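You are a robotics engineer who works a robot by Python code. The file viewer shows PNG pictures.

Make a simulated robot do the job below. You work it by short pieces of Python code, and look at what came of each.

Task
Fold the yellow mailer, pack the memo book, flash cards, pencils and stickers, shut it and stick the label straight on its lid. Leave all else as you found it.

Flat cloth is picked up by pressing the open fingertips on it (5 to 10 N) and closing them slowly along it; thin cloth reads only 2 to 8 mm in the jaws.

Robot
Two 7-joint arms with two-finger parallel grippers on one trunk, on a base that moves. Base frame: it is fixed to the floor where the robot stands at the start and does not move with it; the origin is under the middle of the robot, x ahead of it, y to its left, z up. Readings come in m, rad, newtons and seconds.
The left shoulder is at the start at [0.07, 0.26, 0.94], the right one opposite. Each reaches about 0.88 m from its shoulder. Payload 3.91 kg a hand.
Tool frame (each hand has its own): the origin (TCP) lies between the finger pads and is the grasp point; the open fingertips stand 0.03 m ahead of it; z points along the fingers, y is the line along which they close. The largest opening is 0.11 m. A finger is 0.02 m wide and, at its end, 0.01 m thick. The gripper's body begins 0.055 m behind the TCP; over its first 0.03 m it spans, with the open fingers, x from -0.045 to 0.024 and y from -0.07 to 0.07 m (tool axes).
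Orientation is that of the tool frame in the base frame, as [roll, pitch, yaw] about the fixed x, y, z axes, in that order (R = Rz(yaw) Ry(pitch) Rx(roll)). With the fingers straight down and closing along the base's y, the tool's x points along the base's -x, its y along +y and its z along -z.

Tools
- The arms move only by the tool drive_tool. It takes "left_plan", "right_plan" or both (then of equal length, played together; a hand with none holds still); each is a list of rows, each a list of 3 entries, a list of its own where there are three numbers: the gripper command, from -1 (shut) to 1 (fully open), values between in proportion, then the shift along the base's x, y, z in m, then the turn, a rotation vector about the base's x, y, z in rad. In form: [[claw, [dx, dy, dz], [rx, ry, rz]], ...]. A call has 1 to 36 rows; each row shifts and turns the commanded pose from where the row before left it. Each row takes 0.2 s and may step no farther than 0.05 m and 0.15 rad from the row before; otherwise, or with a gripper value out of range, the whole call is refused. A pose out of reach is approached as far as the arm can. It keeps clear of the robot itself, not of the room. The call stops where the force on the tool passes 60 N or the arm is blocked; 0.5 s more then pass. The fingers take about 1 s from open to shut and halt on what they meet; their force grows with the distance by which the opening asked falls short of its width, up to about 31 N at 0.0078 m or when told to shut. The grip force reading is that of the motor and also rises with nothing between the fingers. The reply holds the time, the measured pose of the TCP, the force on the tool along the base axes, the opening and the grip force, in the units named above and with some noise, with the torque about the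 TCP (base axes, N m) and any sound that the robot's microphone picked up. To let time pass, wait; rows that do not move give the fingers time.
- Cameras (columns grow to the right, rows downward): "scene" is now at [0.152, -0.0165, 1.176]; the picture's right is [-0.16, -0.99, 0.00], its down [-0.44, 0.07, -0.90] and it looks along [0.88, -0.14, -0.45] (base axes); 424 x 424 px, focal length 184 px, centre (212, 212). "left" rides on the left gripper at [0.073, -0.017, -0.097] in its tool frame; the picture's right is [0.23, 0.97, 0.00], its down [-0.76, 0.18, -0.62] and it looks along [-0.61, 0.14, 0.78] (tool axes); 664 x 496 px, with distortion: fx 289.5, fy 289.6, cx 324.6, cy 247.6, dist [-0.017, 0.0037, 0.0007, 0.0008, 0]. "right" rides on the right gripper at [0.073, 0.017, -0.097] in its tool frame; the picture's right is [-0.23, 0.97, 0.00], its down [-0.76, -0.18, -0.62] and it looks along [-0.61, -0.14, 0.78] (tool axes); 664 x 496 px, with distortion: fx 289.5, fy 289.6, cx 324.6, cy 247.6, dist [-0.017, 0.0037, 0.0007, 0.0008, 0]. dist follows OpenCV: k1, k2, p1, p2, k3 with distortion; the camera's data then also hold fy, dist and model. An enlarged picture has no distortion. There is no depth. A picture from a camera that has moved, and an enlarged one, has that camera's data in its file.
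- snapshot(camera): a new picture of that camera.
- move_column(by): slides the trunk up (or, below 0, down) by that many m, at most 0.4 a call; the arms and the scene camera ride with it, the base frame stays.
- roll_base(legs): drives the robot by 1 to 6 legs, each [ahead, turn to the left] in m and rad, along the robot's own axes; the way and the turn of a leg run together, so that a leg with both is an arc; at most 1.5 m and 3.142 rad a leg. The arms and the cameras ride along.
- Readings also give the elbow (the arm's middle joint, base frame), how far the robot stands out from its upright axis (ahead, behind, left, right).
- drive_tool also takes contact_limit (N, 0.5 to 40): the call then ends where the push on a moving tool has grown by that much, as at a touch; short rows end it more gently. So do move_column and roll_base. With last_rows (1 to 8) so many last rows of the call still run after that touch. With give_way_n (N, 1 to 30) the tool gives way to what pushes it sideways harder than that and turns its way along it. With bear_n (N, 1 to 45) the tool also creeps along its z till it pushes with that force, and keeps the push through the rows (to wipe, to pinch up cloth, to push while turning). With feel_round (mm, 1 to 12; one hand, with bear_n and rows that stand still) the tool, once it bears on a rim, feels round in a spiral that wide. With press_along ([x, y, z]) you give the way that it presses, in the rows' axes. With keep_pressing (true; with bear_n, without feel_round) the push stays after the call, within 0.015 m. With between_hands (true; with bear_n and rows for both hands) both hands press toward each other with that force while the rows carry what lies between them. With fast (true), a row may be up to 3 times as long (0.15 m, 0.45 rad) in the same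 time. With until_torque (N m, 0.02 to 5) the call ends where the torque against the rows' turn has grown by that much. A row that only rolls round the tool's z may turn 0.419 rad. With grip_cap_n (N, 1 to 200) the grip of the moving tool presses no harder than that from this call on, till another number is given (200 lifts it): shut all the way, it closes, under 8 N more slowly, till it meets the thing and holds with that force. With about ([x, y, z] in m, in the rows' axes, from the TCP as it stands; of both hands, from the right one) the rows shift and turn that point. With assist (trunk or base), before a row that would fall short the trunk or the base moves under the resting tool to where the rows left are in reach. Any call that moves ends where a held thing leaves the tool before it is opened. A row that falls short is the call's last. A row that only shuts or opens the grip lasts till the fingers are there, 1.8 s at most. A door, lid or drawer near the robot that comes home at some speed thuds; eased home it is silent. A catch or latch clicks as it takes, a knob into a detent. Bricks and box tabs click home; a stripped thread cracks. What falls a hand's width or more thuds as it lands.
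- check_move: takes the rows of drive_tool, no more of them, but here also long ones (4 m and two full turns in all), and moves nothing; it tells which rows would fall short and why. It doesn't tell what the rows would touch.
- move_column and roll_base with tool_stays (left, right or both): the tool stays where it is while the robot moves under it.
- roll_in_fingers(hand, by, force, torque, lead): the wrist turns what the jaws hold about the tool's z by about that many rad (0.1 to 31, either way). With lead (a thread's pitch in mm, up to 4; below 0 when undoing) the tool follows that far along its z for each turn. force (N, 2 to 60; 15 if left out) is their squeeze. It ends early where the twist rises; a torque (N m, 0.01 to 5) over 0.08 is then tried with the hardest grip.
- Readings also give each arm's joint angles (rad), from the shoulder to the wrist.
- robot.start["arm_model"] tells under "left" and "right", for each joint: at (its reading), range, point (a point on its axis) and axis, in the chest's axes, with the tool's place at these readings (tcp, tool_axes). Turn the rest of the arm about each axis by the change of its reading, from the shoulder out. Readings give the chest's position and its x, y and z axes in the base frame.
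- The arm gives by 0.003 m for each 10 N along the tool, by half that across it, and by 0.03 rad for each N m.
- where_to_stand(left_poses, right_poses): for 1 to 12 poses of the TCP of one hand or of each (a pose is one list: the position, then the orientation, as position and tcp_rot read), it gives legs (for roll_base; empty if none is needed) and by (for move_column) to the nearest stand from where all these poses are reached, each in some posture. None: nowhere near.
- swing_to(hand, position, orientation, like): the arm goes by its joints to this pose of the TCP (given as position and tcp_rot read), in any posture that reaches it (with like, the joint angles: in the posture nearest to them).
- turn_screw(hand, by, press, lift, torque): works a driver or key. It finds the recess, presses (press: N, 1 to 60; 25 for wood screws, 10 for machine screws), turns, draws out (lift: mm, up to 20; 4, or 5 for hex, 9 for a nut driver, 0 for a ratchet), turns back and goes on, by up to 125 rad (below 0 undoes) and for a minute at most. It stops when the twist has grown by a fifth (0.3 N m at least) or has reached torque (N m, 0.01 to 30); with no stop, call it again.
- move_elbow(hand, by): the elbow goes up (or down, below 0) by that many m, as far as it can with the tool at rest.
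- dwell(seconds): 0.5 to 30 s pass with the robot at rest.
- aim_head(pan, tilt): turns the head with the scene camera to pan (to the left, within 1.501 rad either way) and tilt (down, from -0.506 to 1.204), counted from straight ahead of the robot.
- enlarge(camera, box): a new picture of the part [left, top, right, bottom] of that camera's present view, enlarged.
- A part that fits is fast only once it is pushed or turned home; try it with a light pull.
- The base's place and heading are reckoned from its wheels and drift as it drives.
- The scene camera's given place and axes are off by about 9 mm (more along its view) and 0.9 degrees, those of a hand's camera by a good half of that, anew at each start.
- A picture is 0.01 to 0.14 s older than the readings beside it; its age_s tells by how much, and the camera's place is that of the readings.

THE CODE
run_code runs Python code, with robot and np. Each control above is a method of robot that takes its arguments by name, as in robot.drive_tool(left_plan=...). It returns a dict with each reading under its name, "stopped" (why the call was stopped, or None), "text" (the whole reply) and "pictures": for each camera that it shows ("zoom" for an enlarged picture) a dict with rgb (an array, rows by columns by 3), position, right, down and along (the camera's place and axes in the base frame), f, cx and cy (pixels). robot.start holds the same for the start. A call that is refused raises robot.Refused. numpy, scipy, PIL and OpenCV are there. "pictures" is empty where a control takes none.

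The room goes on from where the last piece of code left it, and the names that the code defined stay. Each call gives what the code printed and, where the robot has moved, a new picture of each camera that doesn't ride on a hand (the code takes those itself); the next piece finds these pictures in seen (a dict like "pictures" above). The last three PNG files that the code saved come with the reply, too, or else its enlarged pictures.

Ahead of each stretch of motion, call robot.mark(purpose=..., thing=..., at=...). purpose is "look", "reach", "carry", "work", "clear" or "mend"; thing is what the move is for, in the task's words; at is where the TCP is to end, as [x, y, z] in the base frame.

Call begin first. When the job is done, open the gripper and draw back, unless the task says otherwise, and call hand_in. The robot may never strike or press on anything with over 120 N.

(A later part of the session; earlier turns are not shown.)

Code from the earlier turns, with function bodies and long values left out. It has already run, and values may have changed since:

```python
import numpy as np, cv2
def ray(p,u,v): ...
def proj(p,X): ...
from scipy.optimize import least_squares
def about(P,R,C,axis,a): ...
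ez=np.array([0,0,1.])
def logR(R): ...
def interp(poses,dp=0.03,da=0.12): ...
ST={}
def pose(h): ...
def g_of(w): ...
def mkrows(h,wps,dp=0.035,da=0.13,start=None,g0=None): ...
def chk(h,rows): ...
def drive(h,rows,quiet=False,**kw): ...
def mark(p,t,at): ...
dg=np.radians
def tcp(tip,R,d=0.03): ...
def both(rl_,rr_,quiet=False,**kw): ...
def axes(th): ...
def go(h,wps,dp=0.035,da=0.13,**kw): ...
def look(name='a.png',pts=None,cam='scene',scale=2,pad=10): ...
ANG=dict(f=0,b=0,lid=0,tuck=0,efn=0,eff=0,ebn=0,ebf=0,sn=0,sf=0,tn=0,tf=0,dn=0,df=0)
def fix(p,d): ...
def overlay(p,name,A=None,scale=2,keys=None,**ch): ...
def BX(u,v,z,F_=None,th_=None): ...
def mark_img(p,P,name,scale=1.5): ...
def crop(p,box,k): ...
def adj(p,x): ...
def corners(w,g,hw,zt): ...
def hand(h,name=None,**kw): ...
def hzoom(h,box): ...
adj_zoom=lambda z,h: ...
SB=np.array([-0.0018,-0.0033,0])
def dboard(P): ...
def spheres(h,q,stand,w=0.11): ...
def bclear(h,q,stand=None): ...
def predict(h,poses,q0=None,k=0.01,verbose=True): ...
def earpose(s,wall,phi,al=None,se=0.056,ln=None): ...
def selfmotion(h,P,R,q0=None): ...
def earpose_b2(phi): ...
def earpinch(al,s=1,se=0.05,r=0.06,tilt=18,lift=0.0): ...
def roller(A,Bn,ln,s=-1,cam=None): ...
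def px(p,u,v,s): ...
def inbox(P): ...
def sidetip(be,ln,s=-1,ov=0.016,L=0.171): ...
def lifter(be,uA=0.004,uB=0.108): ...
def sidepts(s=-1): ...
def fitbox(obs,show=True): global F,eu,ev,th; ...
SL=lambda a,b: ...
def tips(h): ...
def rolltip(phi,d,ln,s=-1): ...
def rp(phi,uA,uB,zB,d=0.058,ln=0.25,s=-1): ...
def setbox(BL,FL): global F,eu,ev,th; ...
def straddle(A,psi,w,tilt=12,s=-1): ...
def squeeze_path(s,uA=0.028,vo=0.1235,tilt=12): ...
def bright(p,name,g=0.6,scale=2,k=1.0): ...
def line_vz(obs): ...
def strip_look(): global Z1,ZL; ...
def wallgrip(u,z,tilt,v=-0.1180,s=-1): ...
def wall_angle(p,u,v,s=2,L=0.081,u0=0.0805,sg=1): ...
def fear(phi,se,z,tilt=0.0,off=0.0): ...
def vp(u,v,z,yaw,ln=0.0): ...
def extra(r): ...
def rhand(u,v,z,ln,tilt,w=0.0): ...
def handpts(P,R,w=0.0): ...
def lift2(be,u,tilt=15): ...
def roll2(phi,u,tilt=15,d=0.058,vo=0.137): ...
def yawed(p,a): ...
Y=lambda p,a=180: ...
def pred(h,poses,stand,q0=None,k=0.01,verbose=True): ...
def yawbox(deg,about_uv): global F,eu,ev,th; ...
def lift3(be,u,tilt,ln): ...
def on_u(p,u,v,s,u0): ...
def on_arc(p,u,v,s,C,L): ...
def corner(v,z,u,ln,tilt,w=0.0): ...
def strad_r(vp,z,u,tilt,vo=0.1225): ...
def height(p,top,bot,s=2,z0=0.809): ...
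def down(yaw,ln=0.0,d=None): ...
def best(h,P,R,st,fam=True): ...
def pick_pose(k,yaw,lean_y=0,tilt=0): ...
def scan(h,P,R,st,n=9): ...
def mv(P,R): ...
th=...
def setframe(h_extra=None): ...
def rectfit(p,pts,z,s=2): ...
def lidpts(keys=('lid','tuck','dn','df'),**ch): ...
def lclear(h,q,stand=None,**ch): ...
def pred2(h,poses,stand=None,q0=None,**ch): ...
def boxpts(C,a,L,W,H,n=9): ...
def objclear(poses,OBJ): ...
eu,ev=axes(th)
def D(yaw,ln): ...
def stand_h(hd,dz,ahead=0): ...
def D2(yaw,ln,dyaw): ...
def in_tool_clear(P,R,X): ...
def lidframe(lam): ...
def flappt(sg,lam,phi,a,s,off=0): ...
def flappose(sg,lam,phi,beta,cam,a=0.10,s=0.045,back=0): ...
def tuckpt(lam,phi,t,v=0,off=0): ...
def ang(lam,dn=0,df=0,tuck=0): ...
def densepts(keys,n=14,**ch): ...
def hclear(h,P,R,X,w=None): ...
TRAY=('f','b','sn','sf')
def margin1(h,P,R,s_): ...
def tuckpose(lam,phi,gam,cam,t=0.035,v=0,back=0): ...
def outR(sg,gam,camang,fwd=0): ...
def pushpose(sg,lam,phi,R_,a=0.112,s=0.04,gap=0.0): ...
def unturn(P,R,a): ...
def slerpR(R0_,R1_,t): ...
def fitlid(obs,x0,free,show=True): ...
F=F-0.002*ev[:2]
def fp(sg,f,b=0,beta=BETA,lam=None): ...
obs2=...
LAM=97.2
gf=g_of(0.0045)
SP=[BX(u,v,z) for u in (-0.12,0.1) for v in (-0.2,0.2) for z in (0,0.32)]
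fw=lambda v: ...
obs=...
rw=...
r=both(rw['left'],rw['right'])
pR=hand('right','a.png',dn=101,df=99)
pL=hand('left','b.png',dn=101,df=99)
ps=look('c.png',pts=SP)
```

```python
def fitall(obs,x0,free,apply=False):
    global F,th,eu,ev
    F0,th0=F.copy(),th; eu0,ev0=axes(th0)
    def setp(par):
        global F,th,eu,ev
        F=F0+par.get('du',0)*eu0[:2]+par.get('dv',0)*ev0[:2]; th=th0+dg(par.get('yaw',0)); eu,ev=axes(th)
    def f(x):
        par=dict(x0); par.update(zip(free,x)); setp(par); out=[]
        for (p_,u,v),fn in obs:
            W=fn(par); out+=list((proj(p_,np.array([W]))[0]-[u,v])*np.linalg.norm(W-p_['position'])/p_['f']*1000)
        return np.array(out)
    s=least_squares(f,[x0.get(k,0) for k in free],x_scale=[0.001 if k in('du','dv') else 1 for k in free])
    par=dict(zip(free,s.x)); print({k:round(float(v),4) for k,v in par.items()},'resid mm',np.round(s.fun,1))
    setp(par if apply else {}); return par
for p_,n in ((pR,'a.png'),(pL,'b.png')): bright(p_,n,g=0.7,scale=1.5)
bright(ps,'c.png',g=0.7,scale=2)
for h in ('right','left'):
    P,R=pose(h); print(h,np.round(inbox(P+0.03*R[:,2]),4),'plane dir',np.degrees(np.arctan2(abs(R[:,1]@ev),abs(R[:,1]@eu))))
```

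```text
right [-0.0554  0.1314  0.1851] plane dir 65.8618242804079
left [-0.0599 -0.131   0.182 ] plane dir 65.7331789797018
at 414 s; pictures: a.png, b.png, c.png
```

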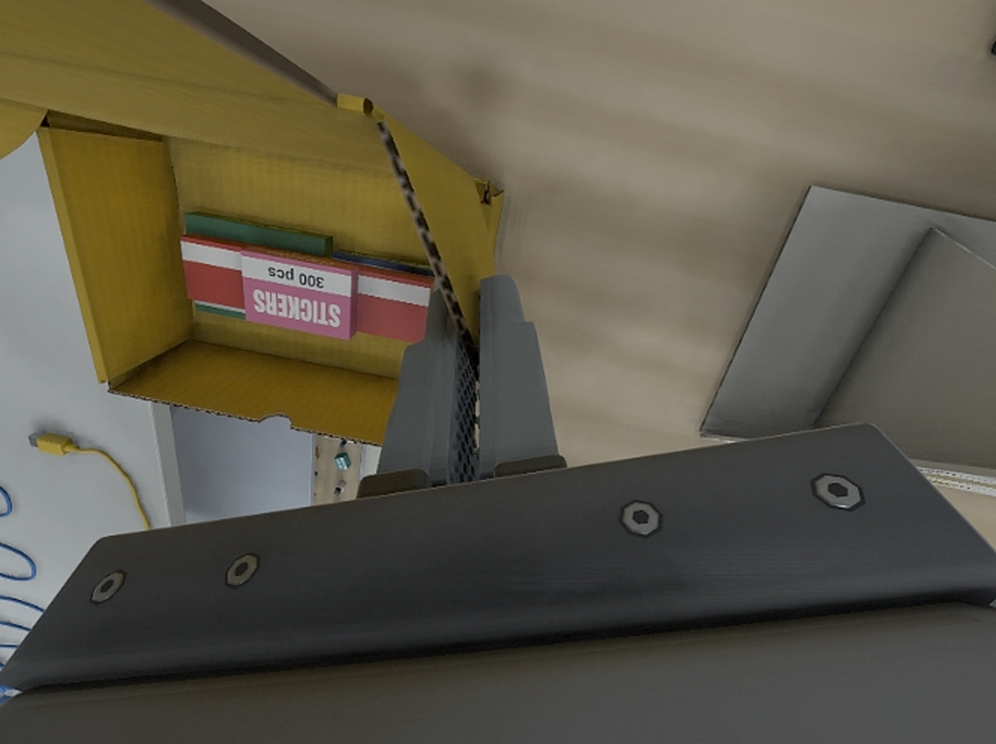

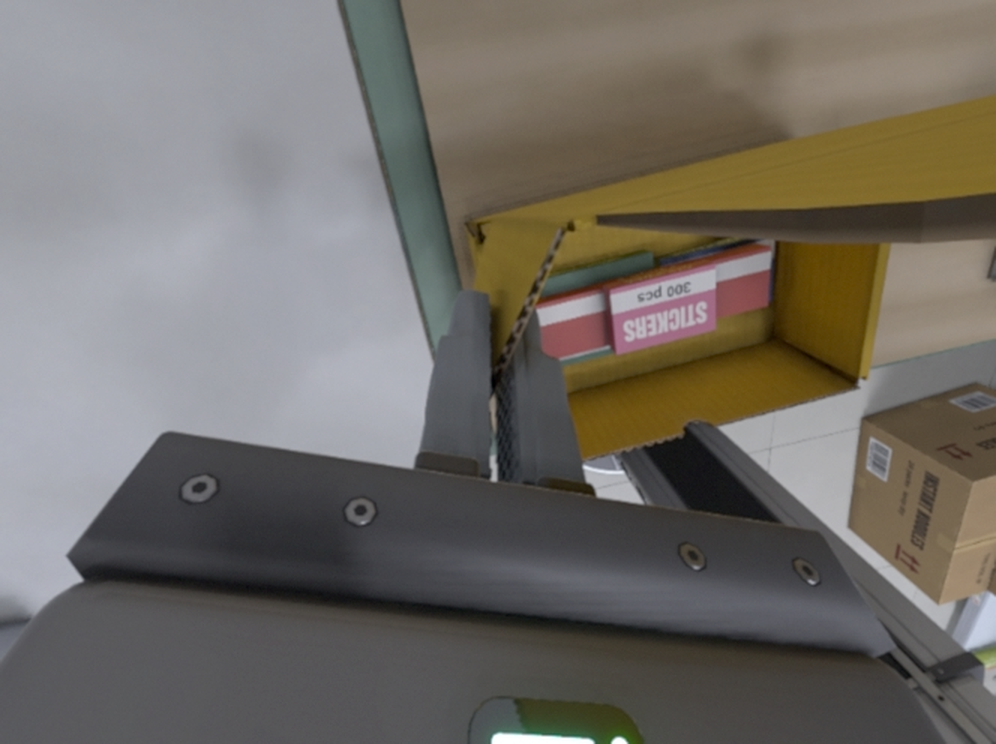

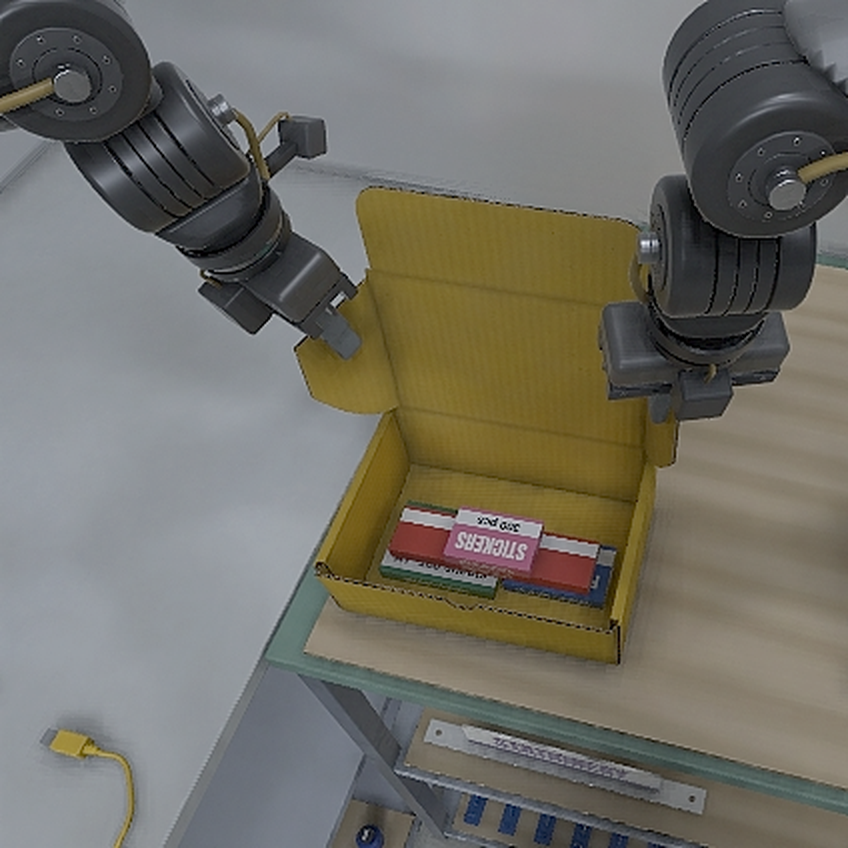

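```python
psf=fix(ps,SB)
cr=lambda sg:(lambda q:flappt(sg,q['lam'],0,0.145,0.0)[0])
fl=lambda u,v:(lambda q:BX(u,v,0.003))
obs=[(px(pR,379,123,1.5),cr(1)),(px(pL,565,230,1.5),cr(-1)),(px(pR,110,390,1.5),fw(-0.119)),(px(pL,858,386,1.5),fw(0.119)),
     (px(pR,191,340,1.5),fl(0.0775,-0.1135)),(px(pL,774,338,1.5),fl(0.0775,0.1135)),(px(psf,319,573,2),fw(-0.119)),(px(psf,620,632,2),fw(0.119)),(px(psf,619,663,2),lambda q:BX(0.08,0.119,0))]
o=fitall(obs,dict(lam=95),['lam','du','dv','yaw'])
```

```text
{'lam': 94.3455, 'du': 0.0006, 'dv': 0.0007, 'yaw': 2.3935} resid mm [-0.2  1.6  0.8 -2.   3.9 -1.   2.4 -3.6  7.2  1.8  2.7  0.8 -4.8 -2.1 -8.4 -2.3 -7.1 -0.5]
at 414 s; pictures: none, as the robot has not moved
```

```python
o=fitall(obs[:6],dict(lam=95),['lam','du','dv','yaw'],apply=True); LAM=o['lam']; ANG.update(ang(LAM))
def flapstate(h,sg,lam):
    P,R=pose(h); H,ea,en=lidframe(lam); T=P+0.015*R[:,2]; d=T-(H+sg*0.111*ev)
    y=R[:,1]*np.sign(R[:,1]@ev*sg)
    return np.degrees(np.arctan2(d@en,sg*d@ev)),np.hypot(d@en,d@ev),d@ea,np.degrees(np.arctan2(sg*y@ev,-y@en))
rw={}
for h,sg in (('right',1),('left',-1)):
    f,s_,a_,fh=flapstate(h,sg,LAM); print(h,'point angle %.1f s %.4f a %.4f plane %.1f'%(f,s_,a_,fh))
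    P,R=pose(h); H,ea,en=lidframe(LAM); C=H+sg*0.111*ev; ax=np.cross(sg*ev,en)
    tot=102-f; ws=[]
    for t_ in np.linspace(0,1,8)[1:]:
        P1,R1=about(P,R,C,ax,dg(tot*t_)); ws.append((P1,R1,gf,1))
    rw[h]=mkrows(h,ws)
t=both(rw['left'],rw['right'],check=True)
```

```text
{'lam': 94.4318, 'du': 0.0009, 'dv': -0.0016, 'yaw': 2.1814} resid mm [-2.5  1.7 -1.4 -1.9  0.5 -1.9 -1.1 -2.   4.2  1.  -0.4  2.2]
right point angle 61.0 s 0.0541 a 0.1150 plane 67.9
left point angle 60.4 s 0.0373 a 0.1131 plane 63.4
check both 7 every row is in reach
at 414 s; pictures: scene
```

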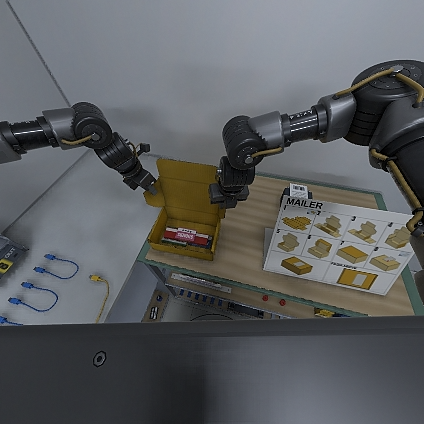

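```python
mark('work','dust flaps of the mailer',pose('right')[0]+np.sum([r_[1] for r_ in rw['right']],0))
r=both(rw['left'],rw['right']); extra(r)
for h,sg in (('right',1),('left',-1)): print(h,np.round(flapstate(h,sg,LAM),3))
pR=hand('right','a.png',dn=100,df=100); pL=hand('left','b.png',dn=100,df=100)
ps=look('c.png',pts=SP); overlay(fix(ps,SB),'c.png',scale=2,dn=100,df=100)
```

```text
t=415.6 stopped=None
 left p=[0.7068 0.3361 1.024 ] e=[-3.135 -0.267  0.242] F=[0.0, 1.4, 0.5] T=[0.01, 0.0, -0.05] open=0.0049 gf=1.2
   q=[ 1.68  0.43 -1.86  1.75 -1.26 -0.21 -0.23] elbow=[0.52 0.51 1.34]
 right p=[0.6884 0.1355 1.0255] e=[ 3.137 -0.269 -0.344] F=[-0.8, 0.0, -0.3] T=[-0.02, -0.05, 0.05] open=0.0045 gf=1.5
   q=[ 1.8  -0.14 -2.04  1.61 -1.25  0.01  0.72] elbow=[ 0.65 -0.05  1.39]
 chest z 1.313 base [0.1861, 0.0395, 0.212] | left joints allow a turn about the tool's z of: [2.967, -3.316] | right joints allow a turn about the tool's z of: [2.269, -3.491]
[]
right [103.011   0.053   0.115 108.524]
left [100.026   0.038   0.115 105.171]
at 416 s; pictures: scene, a.png, b.png, c.png
```

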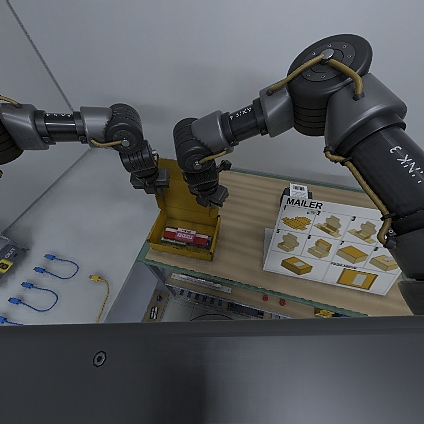

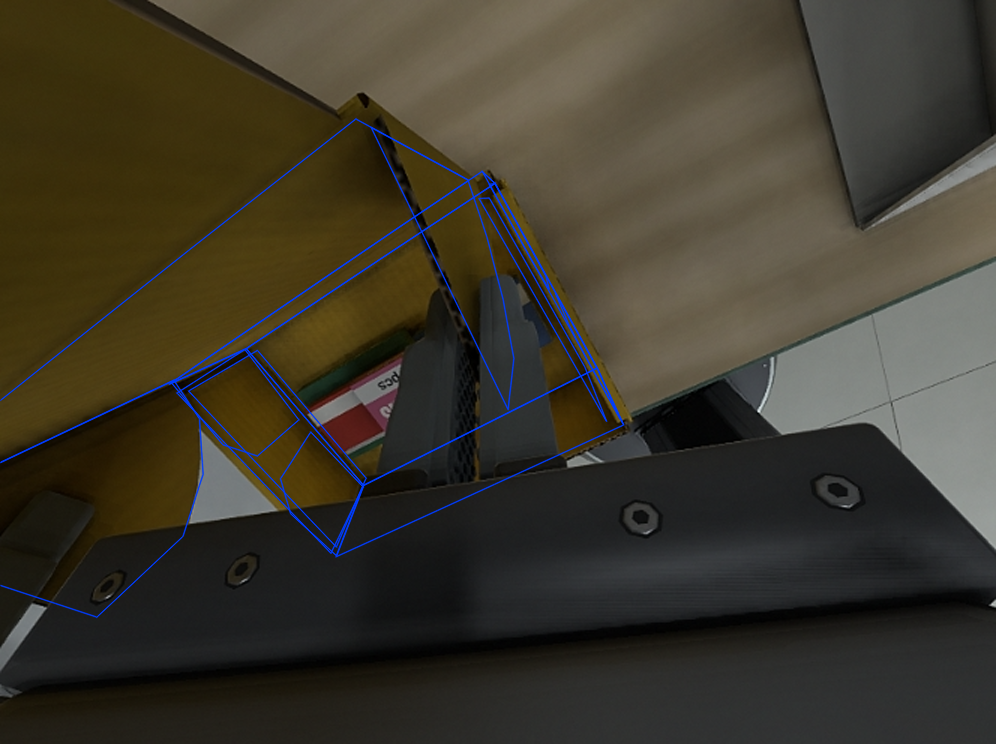

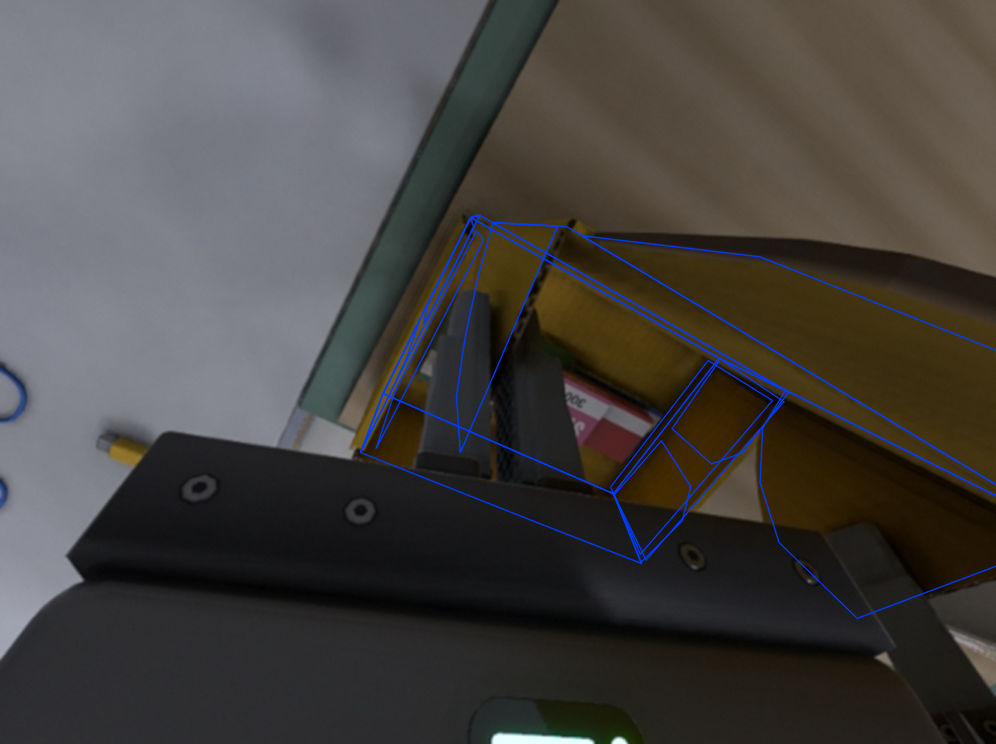

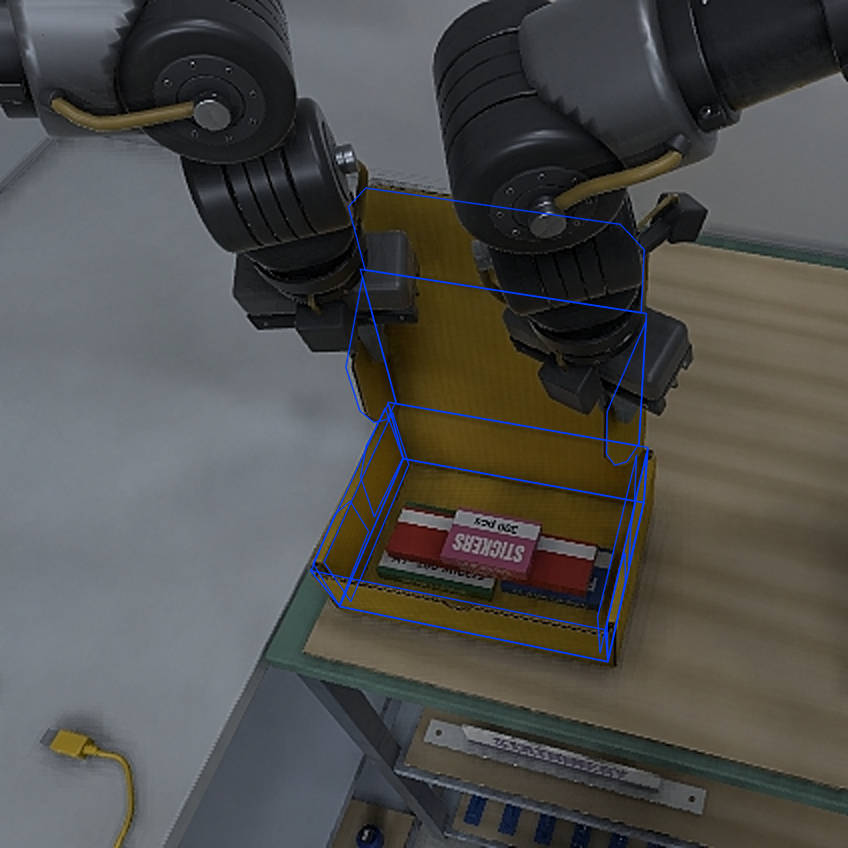

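```python
LAM=96; ANG.update(ang(LAM,dn=50,df=50))
R3r=outR(1,33,20,8)
GAM=-45; TT,TV=0.038,-0.068
tk=lambda f,b=0,lam=None: tuckpose(LAM if lam is None else lam,f,GAM,-1,t=TT,v=TV,back=b)
PR,RR=pose('right'); PL,RL=pose('left')
Pw=tcp(BX(-0.045,0.185,0.235),R3r)
wr=[(PR-0.048*RR[:,2],RR),(PR-0.06*RR[:,2]+0.035*ev+0.005*ez,slerpR(RR,R3r,0.35)),(Pw,R3r)]
Pt,Rt=tk(0,0.075)
wl=[(PL-0.048*RL[:,2],RL),(PL-0.085*RL[:,2]-0.035*ev+0.02*ez,slerpR(RL,Rt,0.4)),(Pt+0.03*eu+0.005*ez,slerpR(RL,Rt,0.85)),(Pt,Rt)]
pred2('right',wr); q=pred2('left',wl+[tk(0),tk(33),tk(66),tk(100),tk(100,0.06)],tuck=0)
X=densepts(('lid','tuck'))
for h,w_,P0 in (('right',wr,(PR,RR)),('left',wl,(PL,RL))):
    path,_=interp([P0]+w_,dp=0.01,da=0.05); print(h,np.min([hclear(h,*p_,X,w=0.025) for p_ in path],0))
for f in (0,50,75,100):
    print(f,hclear('left',*tk(f),densepts(('lid','dn','df')+TRAY),w=0.003),hclear('left',*tk(f,0.06),densepts(('lid','dn','df')+TRAY),w=0.025),'right hand to tuck',hclear('right',Pw,R3r,densepts(('tuck',),tuck=f),w=0))
```

```text
1 [ 1.91 -0.14 -1.99  1.67 -1.27  0.1   0.76] elbow [ 0.64 -0.05  1.42] board (0.187, 21) lid (0.063, 19)
2 [ 1.92  0.12 -1.92  1.94 -1.13 -0.04  0.78] elbow [ 0.66 -0.14  1.43] board (0.145, 21) lid (0.075, 19)
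3 [ 1.72  0.66 -1.89  2.13 -0.75 -0.19  0.36] elbow [ 0.66 -0.34  1.35] board (0.037, 21) lid (0.105, 19)
least: board (0.037, 21) lid (0.029, 23) err 0.000
1 [ 1.78  0.44 -1.86  1.83 -1.3  -0.13 -0.16] elbow [0.51 0.51 1.38] board (0.351, 21) lid (0.052, 21)
2 [ 1.87  0.54 -1.84  1.58 -1.31  0.41  0.05] elbow [0.48 0.54 1.4 ] board (0.431, 21) lid (0.075, 21)
3 [ 1.84  0.42 -1.96  1.   -1.32  1.    0.23] elbow [0.51 0.51 1.4 ] board (0.5, 22) lid (0.113, 21)
4 [ 1.79  0.33 -2.1   0.75 -1.24  1.26  0.35] elbow [0.53 0.48 1.38] board (0.51, 22) lid (0.114, 20)
5 [ 1.62  0.38 -1.73  0.92 -1.27  0.89  0.46] elbow [0.53 0.49 1.33] board (0.445, 22) lid (0.039, 20)
6 [ 1.37  0.79 -1.38  1.64 -0.85  0.31  0.49] elbow [0.42 0.61 1.26] board (0.438, 22) lid (0.047, 21)
7 [ 1.06  0.96 -1.34  1.9  -0.31  0.06  0.  ] elbow [0.35 0.64 1.2 ] board (0.436, 22) lid (0.047, 19)
8 [ 0.74  0.9  -1.33  1.77  0.24  0.3  -0.62] elbow [0.32 0.62 1.13] board (0.434, 22) lid (0.021, 19)
9 [ 0.68  1.03 -1.33  1.81  0.29  0.39 -0.61] elbow [0.27 0.64 1.15] board (0.481, 22) lid (0.065, 19)
least: board (0.348, 21) lid (0.021, 19) err 0.000
right [0.036 0.063 0.031 0.033]
left [0.025 0.049 0.027 0.02 ]
0 [0.088 0.122 0.101 0.031] [0.145 0.179 0.16  0.075] right hand to tuck [0.098 0.155 0.169 0.084]
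50 [0.058 0.097 0.064 0.031] [0.103 0.145 0.121 0.066] right hand to tuck [0.098 0.148 0.177 0.076]
75 [0.036 0.069 0.047 0.031] [0.081 0.12  0.103 0.049] right hand to tuck [0.112 0.157 0.186 0.067]
100 [0.018 0.049 0.038 0.029] [0.06  0.103 0.093 0.037] right hand to tuck [0.132 0.171 0.189 0.067]
at 416 s; pictures: none, as the robot has not moved
```

```python
g25=g_of(0.024)
Pw=tcp(BX(-0.045,0.178,0.24),R3r); wr[2]=(Pw,R3r)
rr=mkrows('right',[(None,None,g25,1),(*wr[0],g25,3),(*wr[1],g_of(0.012),3),(*wr[2],-1,8)],dp=0.04,da=0.14)
rl=mkrows('left',[(None,None,g25,1),(*wl[0],g25,3)]+[(a,b,g_of(0.03)) for a,b in wl[1:]],dp=0.04,da=0.14)
t=both(rl,rr,check=True)
if 'every row is in reach' in t:
    mark('reach','tuck flap of the mailer',tk(0)[0])
    r=both(rl,rr); extra(r)
    pR=hand('right','a.png'); pL=hand('left','b.png')
    ps=look('c.png',pts=SP); overlay(fix(ps,SB),'c.png',scale=2)
```

```text
check both 17 every row is in reach
t=420.0 stopped=None
 left p=[0.7682 0.3733 1.1556] e=[-2.99   0.778  1.658] F=[-1.1, 0.2, -0.8] T=[-0.02, -0.01, 0.01] open=0.0301 gf=0.2
   q=[ 1.79  0.36 -2.06  0.82 -1.2   1.21  0.42] elbow=[0.53 0.49 1.38]
 right p=[0.688  0.0381 1.0726] e=[-2.555  0.057 -0.315] F=[1.0, 0.8, -0.2] T=[-0.04, 0.0, 0.01] open=0.0001 gf=23.7
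   q=[ 1.74  0.63 -1.92  2.13 -0.73 -0.19  0.38] elbow=[ 0.66 -0.33  1.36]
 chest z 1.316 base [0.1861, 0.0395, 0.212] | left joints allow a turn about the tool's z of: [4.363, -2.793] | right joints allow a turn about the tool's z of: [2.618, -3.316]
[]
at 420 s; pictures: scene, a.png, b.png, c.png
```

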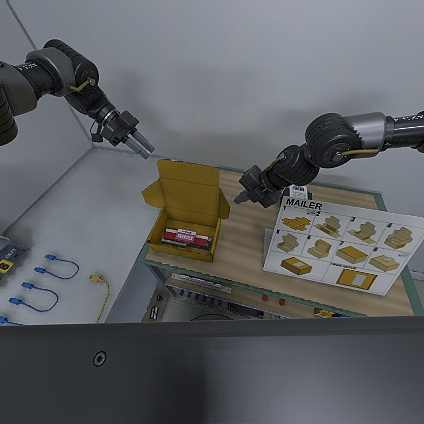

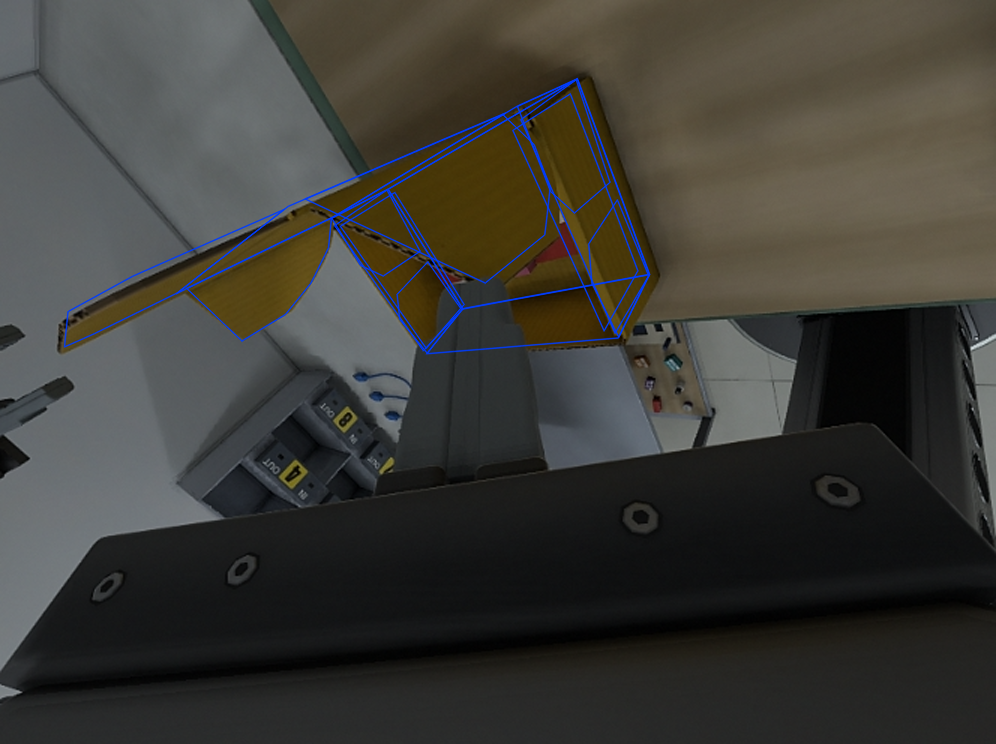

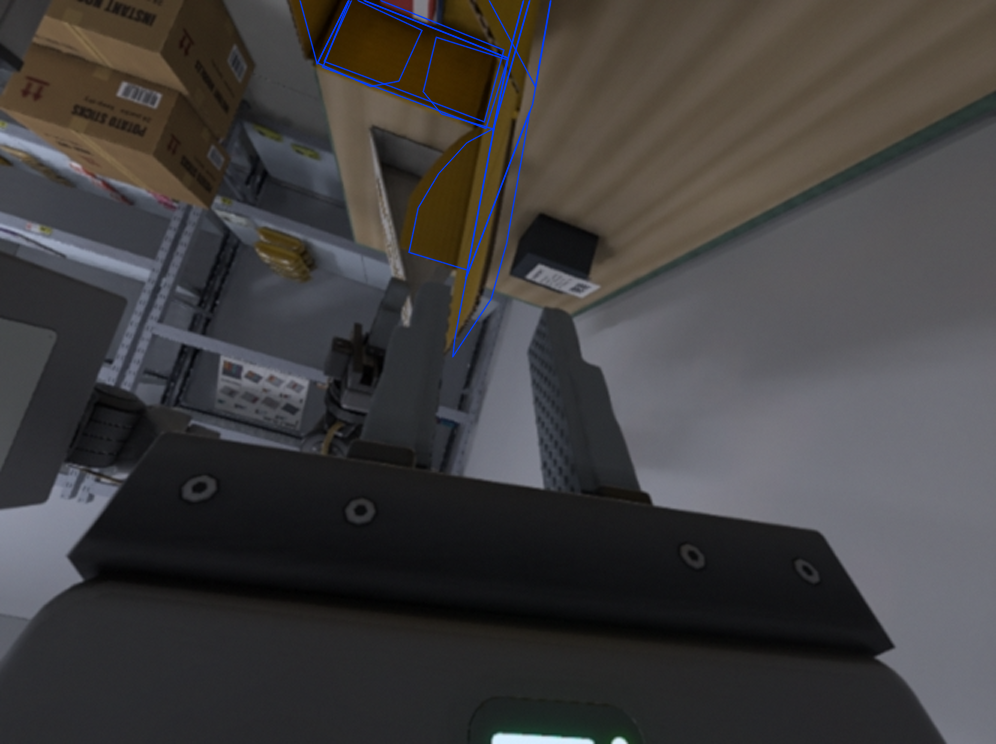

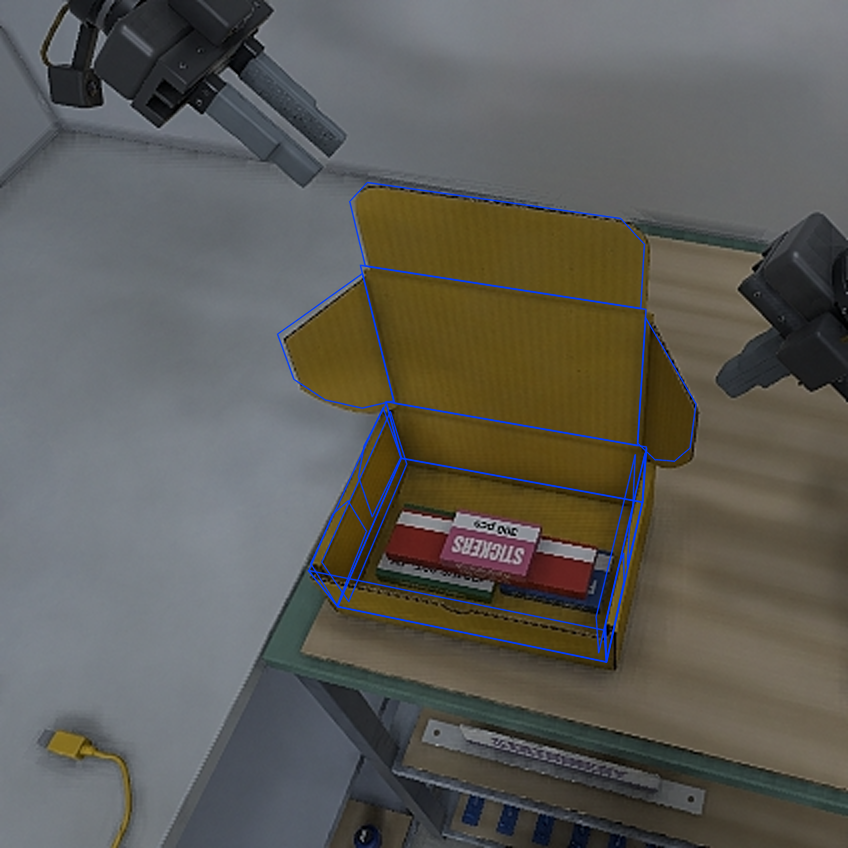

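```python
zL=hzoom('left',[200,0,400,250]); bright(zL,'a.png',g=0.7,scale=1.8)
zR=hzoom('right',[20,30,460,270]); bright(zR,'b.png',g=0.7,scale=1.8); print(zL['rgb'].shape,zR['rgb'].shape)
```

```text
(498, 664, 3) (498, 664, 3)
at 420 s; pictures: a.png, b.png
```

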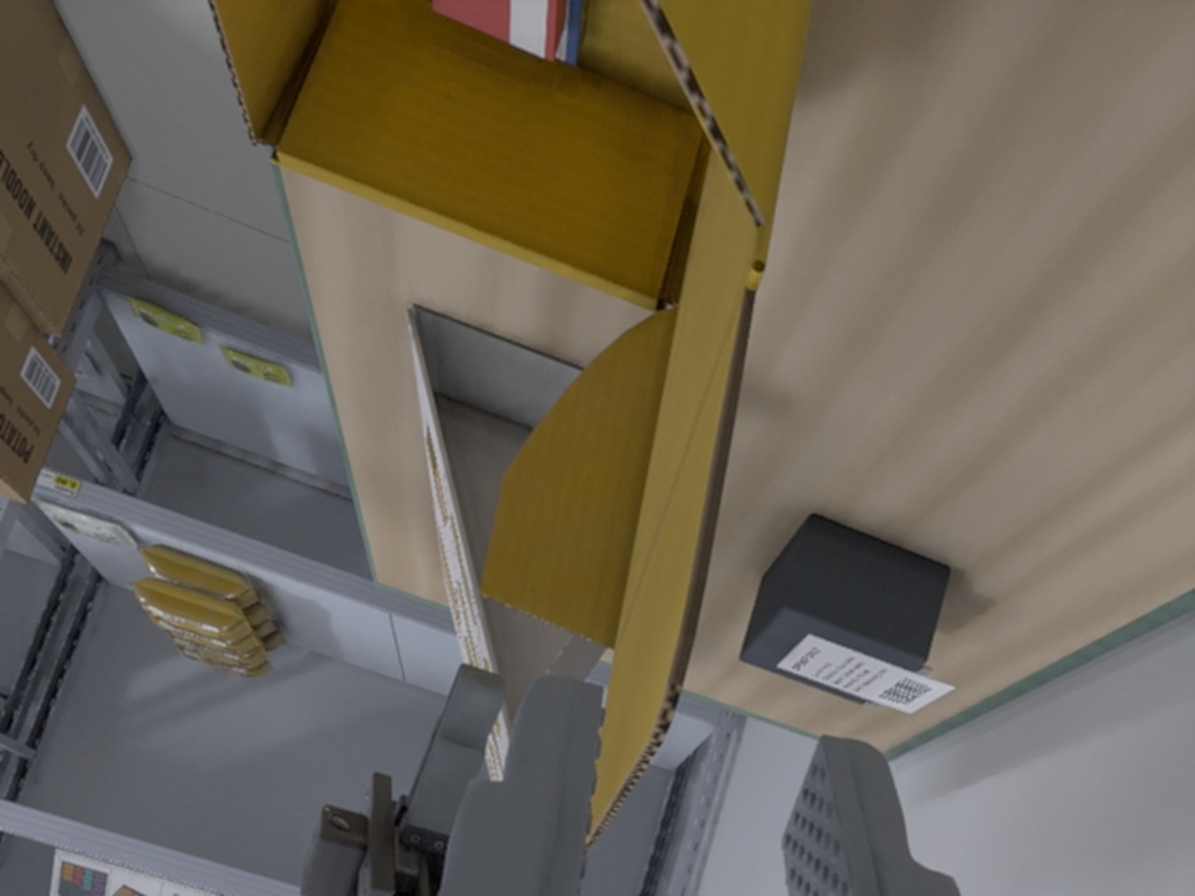

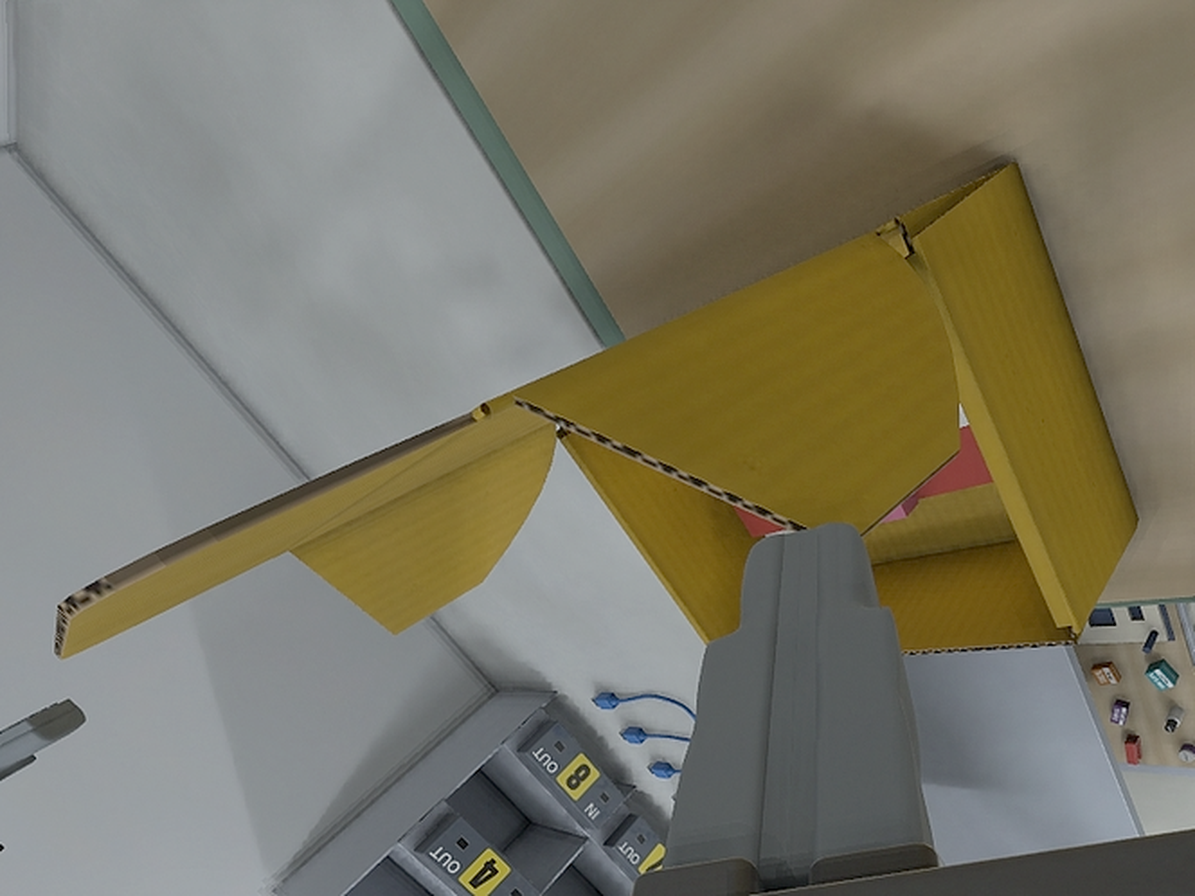

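```python
fc=lambda sg,k:(lambda q:flappt(sg,q['lam'],q[k],0.123,0.075)[0])
hg=lambda sg:(lambda q:flappt(sg,q['lam'],0,0.003,0.0)[0])
tq=lambda t,v:(lambda q:tuckpt(q['lam'],q['tuck'],t,v)[0])
obs=[(px(zL,762,224,1.8),cr(-1)),(px(zL,483,596,1.8),fc(1,'df')),(px(zL,613,648,1.8),cr(1)),(px(zL,255,143,1.8),fw(0.119)),(px(zL,675,307,1.8),hg(1)),(px(zL,752,290,1.8),tq(0.002,-0.107)),(px(zL,678,690,1.8),tq(0.057,-0.107)),
     (px(zR,515,402,1.8),cr(1)),(px(zR,394,634,1.8),fc(-1,'dn')),(px(zR,290,551,1.8),cr(-1)),(px(zR,1075,641,1.8),fw(0.119)),(px(zR,1012,162,1.8),lambda q:BX(-0.079,0.121,0)),(px(zR,1138,522,1.8),lambda q:BX(0.079,0.121,0)),(px(zR,474,414,1.8),tq(0.002,0.107))]
o=fitall(obs,dict(lam=95,dn=51,df=51,tuck=0),['lam','du','dv','yaw','dn','df','tuck'],apply=True)
LAM=o['lam']; ANG.update(ang(LAM,dn=o['dn'],df=o['df'],tuck=0))
P,R=pose('left'); print('tuck edge in tool frame',np.round((tuckpt(LAM,o['tuck'],0.07,-0.10)[0]-P)@R,4))
```

```text
{'lam': 95.9685, 'du': 0.0047, 'dv': 0.0038, 'yaw': -0.8904, 'dn': 47.4536, 'df': 52.5731, 'tuck': 0.7259} resid mm [  2.8   0.8  -1.4   2.    3.4  -0.5   5.    4.9   4.4   2.7   1.6   1.1   4.5 -17.7   4.7   0.1  -0.6   0.8   4.8  -2.8  -0.7   0.8   1.    6.
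  -2.7   2.7   3.7   2.5]
tuck edge in tool frame [-0.0036 -0.0046  0.0633]
at 420 s; pictures: none, as the robot has not moved
```

```python
ob=obs[:6]+obs[7:]
o=fitall(ob,dict(lam=95,dn=51,df=51,tuck=0),['lam','du','dv','yaw','dn','df'],apply=True)
LAM=o['lam']; ANG.update(ang(LAM,dn=o['dn'],df=o['df'],tuck=0))
oL=fitall(obs[:6],dict(lam=LAM,dn=51,df=o['df'],tuck=0),['du','dv'])
for dv_ in (-0.107,-0.104): print(on_u.__name__, [np.round(inbox(x),4) for x in [ (lambda oo,d: oo+d*((BX(0,dv_,0)-oo)@ev)/(d@ev))(*ray(*px(zL,*q,1.8))) for q in [(750,290),(713,540),(678,690)]]])
print([np.round(inbox(tuckpt(LAM,0,t,-0.107)[0]),4) for t in (0,0.03,0.06)])
overlay(zL,'a.png',scale=1.8); overlay(zR,'b.png',scale=1.8)
```

```text
{'lam': 96.279, 'du': 0.0008, 'dv': -0.0006, 'yaw': 0.2948, 'dn': 46.7949, 'df': 53.1718} resid mm [ 2.5 -0.6 -1.2  1.8  4.1 -0.8  4.7  4.6  4.4  1.8  1.5 -0.1  3.8 -0.2 -1.   1.3  5.1 -2.1 -0.8  1.  -0.1  6.8 -2.9  2.8  2.8  2.2]
{'du': 0.0024, 'dv': -0.0005} resid mm [-0.1 -2.1 -3.8  0.7  1.8 -1.8  1.3  2.8  1.8  0.4 -1.  -1.5]
on_u [array([-0.1015, -0.107 ,  0.236 ]), array([-0.1076, -0.107 ,  0.2819]), array([-0.109 , -0.107 ,  0.3087])]
on_u [array([-0.1016, -0.104 ,  0.2336]), array([-0.1078, -0.104 ,  0.2803]), array([-0.1093, -0.104 ,  0.3077])]
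[array([-0.1028, -0.107 ,  0.2333]), array([-0.1061, -0.107 ,  0.2631]), array([-0.1094, -0.107 ,  0.2929])]
at 420 s; pictures: a.png, b.png
```

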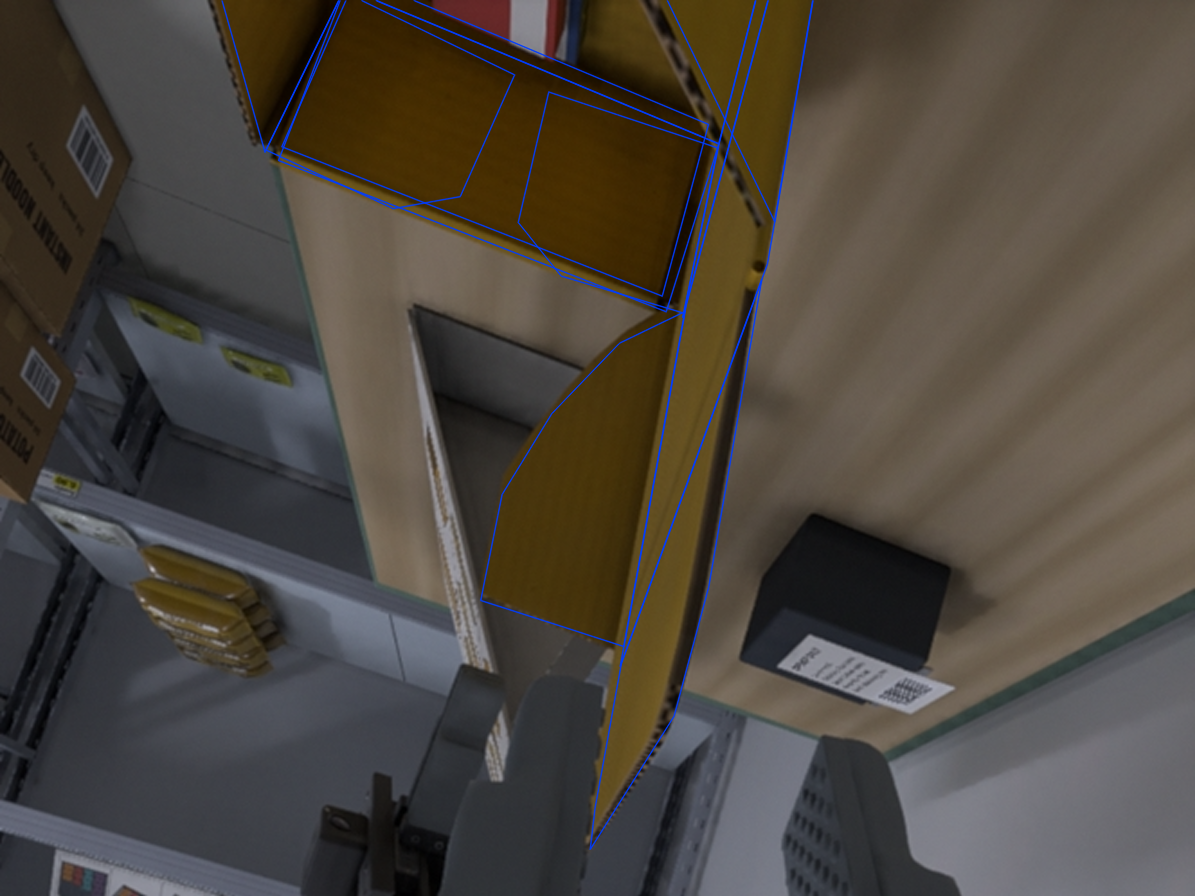

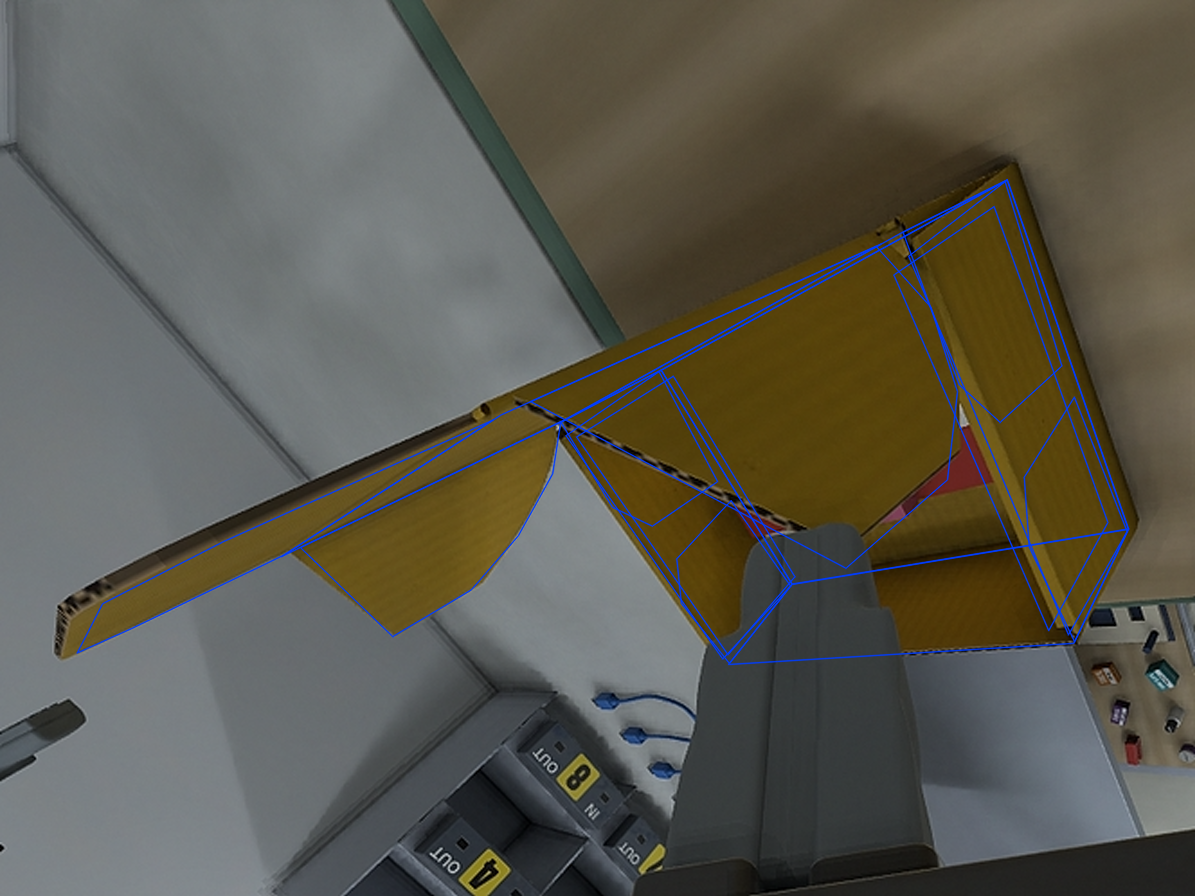

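```python
H,ea,en=lidframe(LAM); OFF=0.002*ea+0.001*en
tk2=lambda f,b=0:(tk(f,b)[0]+OFF,tk(f,b)[1])
mark('reach','tuck flap of the mailer',tk2(0)[0])
r=go('left',[(*tk2(0,0.052),g_of(0.028),2),(*tk2(0,0.0),g_of(0.02),3)],dp=0.02)
r=drive('left',[[-1,[0,0,0],[0,0,0]]],grip_cap_n=12)
mark('work','tuck flap of the mailer',tk2(96)[0])
rows=mkrows('left',[(*tk2(f),-1,1) for f in np.linspace(0,96,15)[1:]]); chk('left',rows)
r=drive('left',rows[:7]); extra(r)
pR=hand('right','a.png',tuck=48)
ps=look('c.png',pts=SP); overlay(fix(ps,SB),'c.png',scale=2,tuck=48)
```

```text
t=421.4 stopped=None
 left p=[0.7542 0.3168 1.105 ] e=[-2.99   0.785  1.647] F=[0.6, -0.5, -0.3] T=[-0.01, 0.01, -0.02] open=0.0200 gf=0.1
   q=[ 1.62  0.43 -1.74  1.02 -1.19  0.88  0.55] elbow=[0.52 0.51 1.33]
 chest z 1.316 base [0.1861, 0.0395, 0.212] | left joints allow a turn about the tool's z of: [4.363, -2.618]
t=423.5 stopped=None
 left p=[0.754  0.3168 1.1051] e=[-2.991  0.785  1.647] F=[0.3, -0.2, 0.4] T=[-0.03, -0.07, -0.02] open=0.0024 gf=13.5
   q=[ 1.62  0.43 -1.73  1.03 -1.19  0.87  0.55] elbow=[0.52 0.51 1.33]
 chest z 1.316 base [0.1861, 0.0395, 0.212] | left joints allow a turn about the tool's z of: [4.363, -2.618]
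check left 14 : every row is in reach
t=425.4 stopped=None
 left p=[0.7107 0.3171 1.0923] e=[2.246 0.552 0.961] F=[-1.2, -1.2, 0.5] T=[0.16, 0.25, 0.03] open=0.0029 gf=13.5
   q=[ 1.31  0.9  -1.45  1.84 -0.58  0.15  0.36] elbow=[0.39 0.64 1.25]
 chest z 1.311 base [0.1861, 0.0395, 0.212] | left joints allow a turn about the tool's z of: [3.491, -2.793]
[]
at 425 s; pictures: scene, a.png, c.png
```

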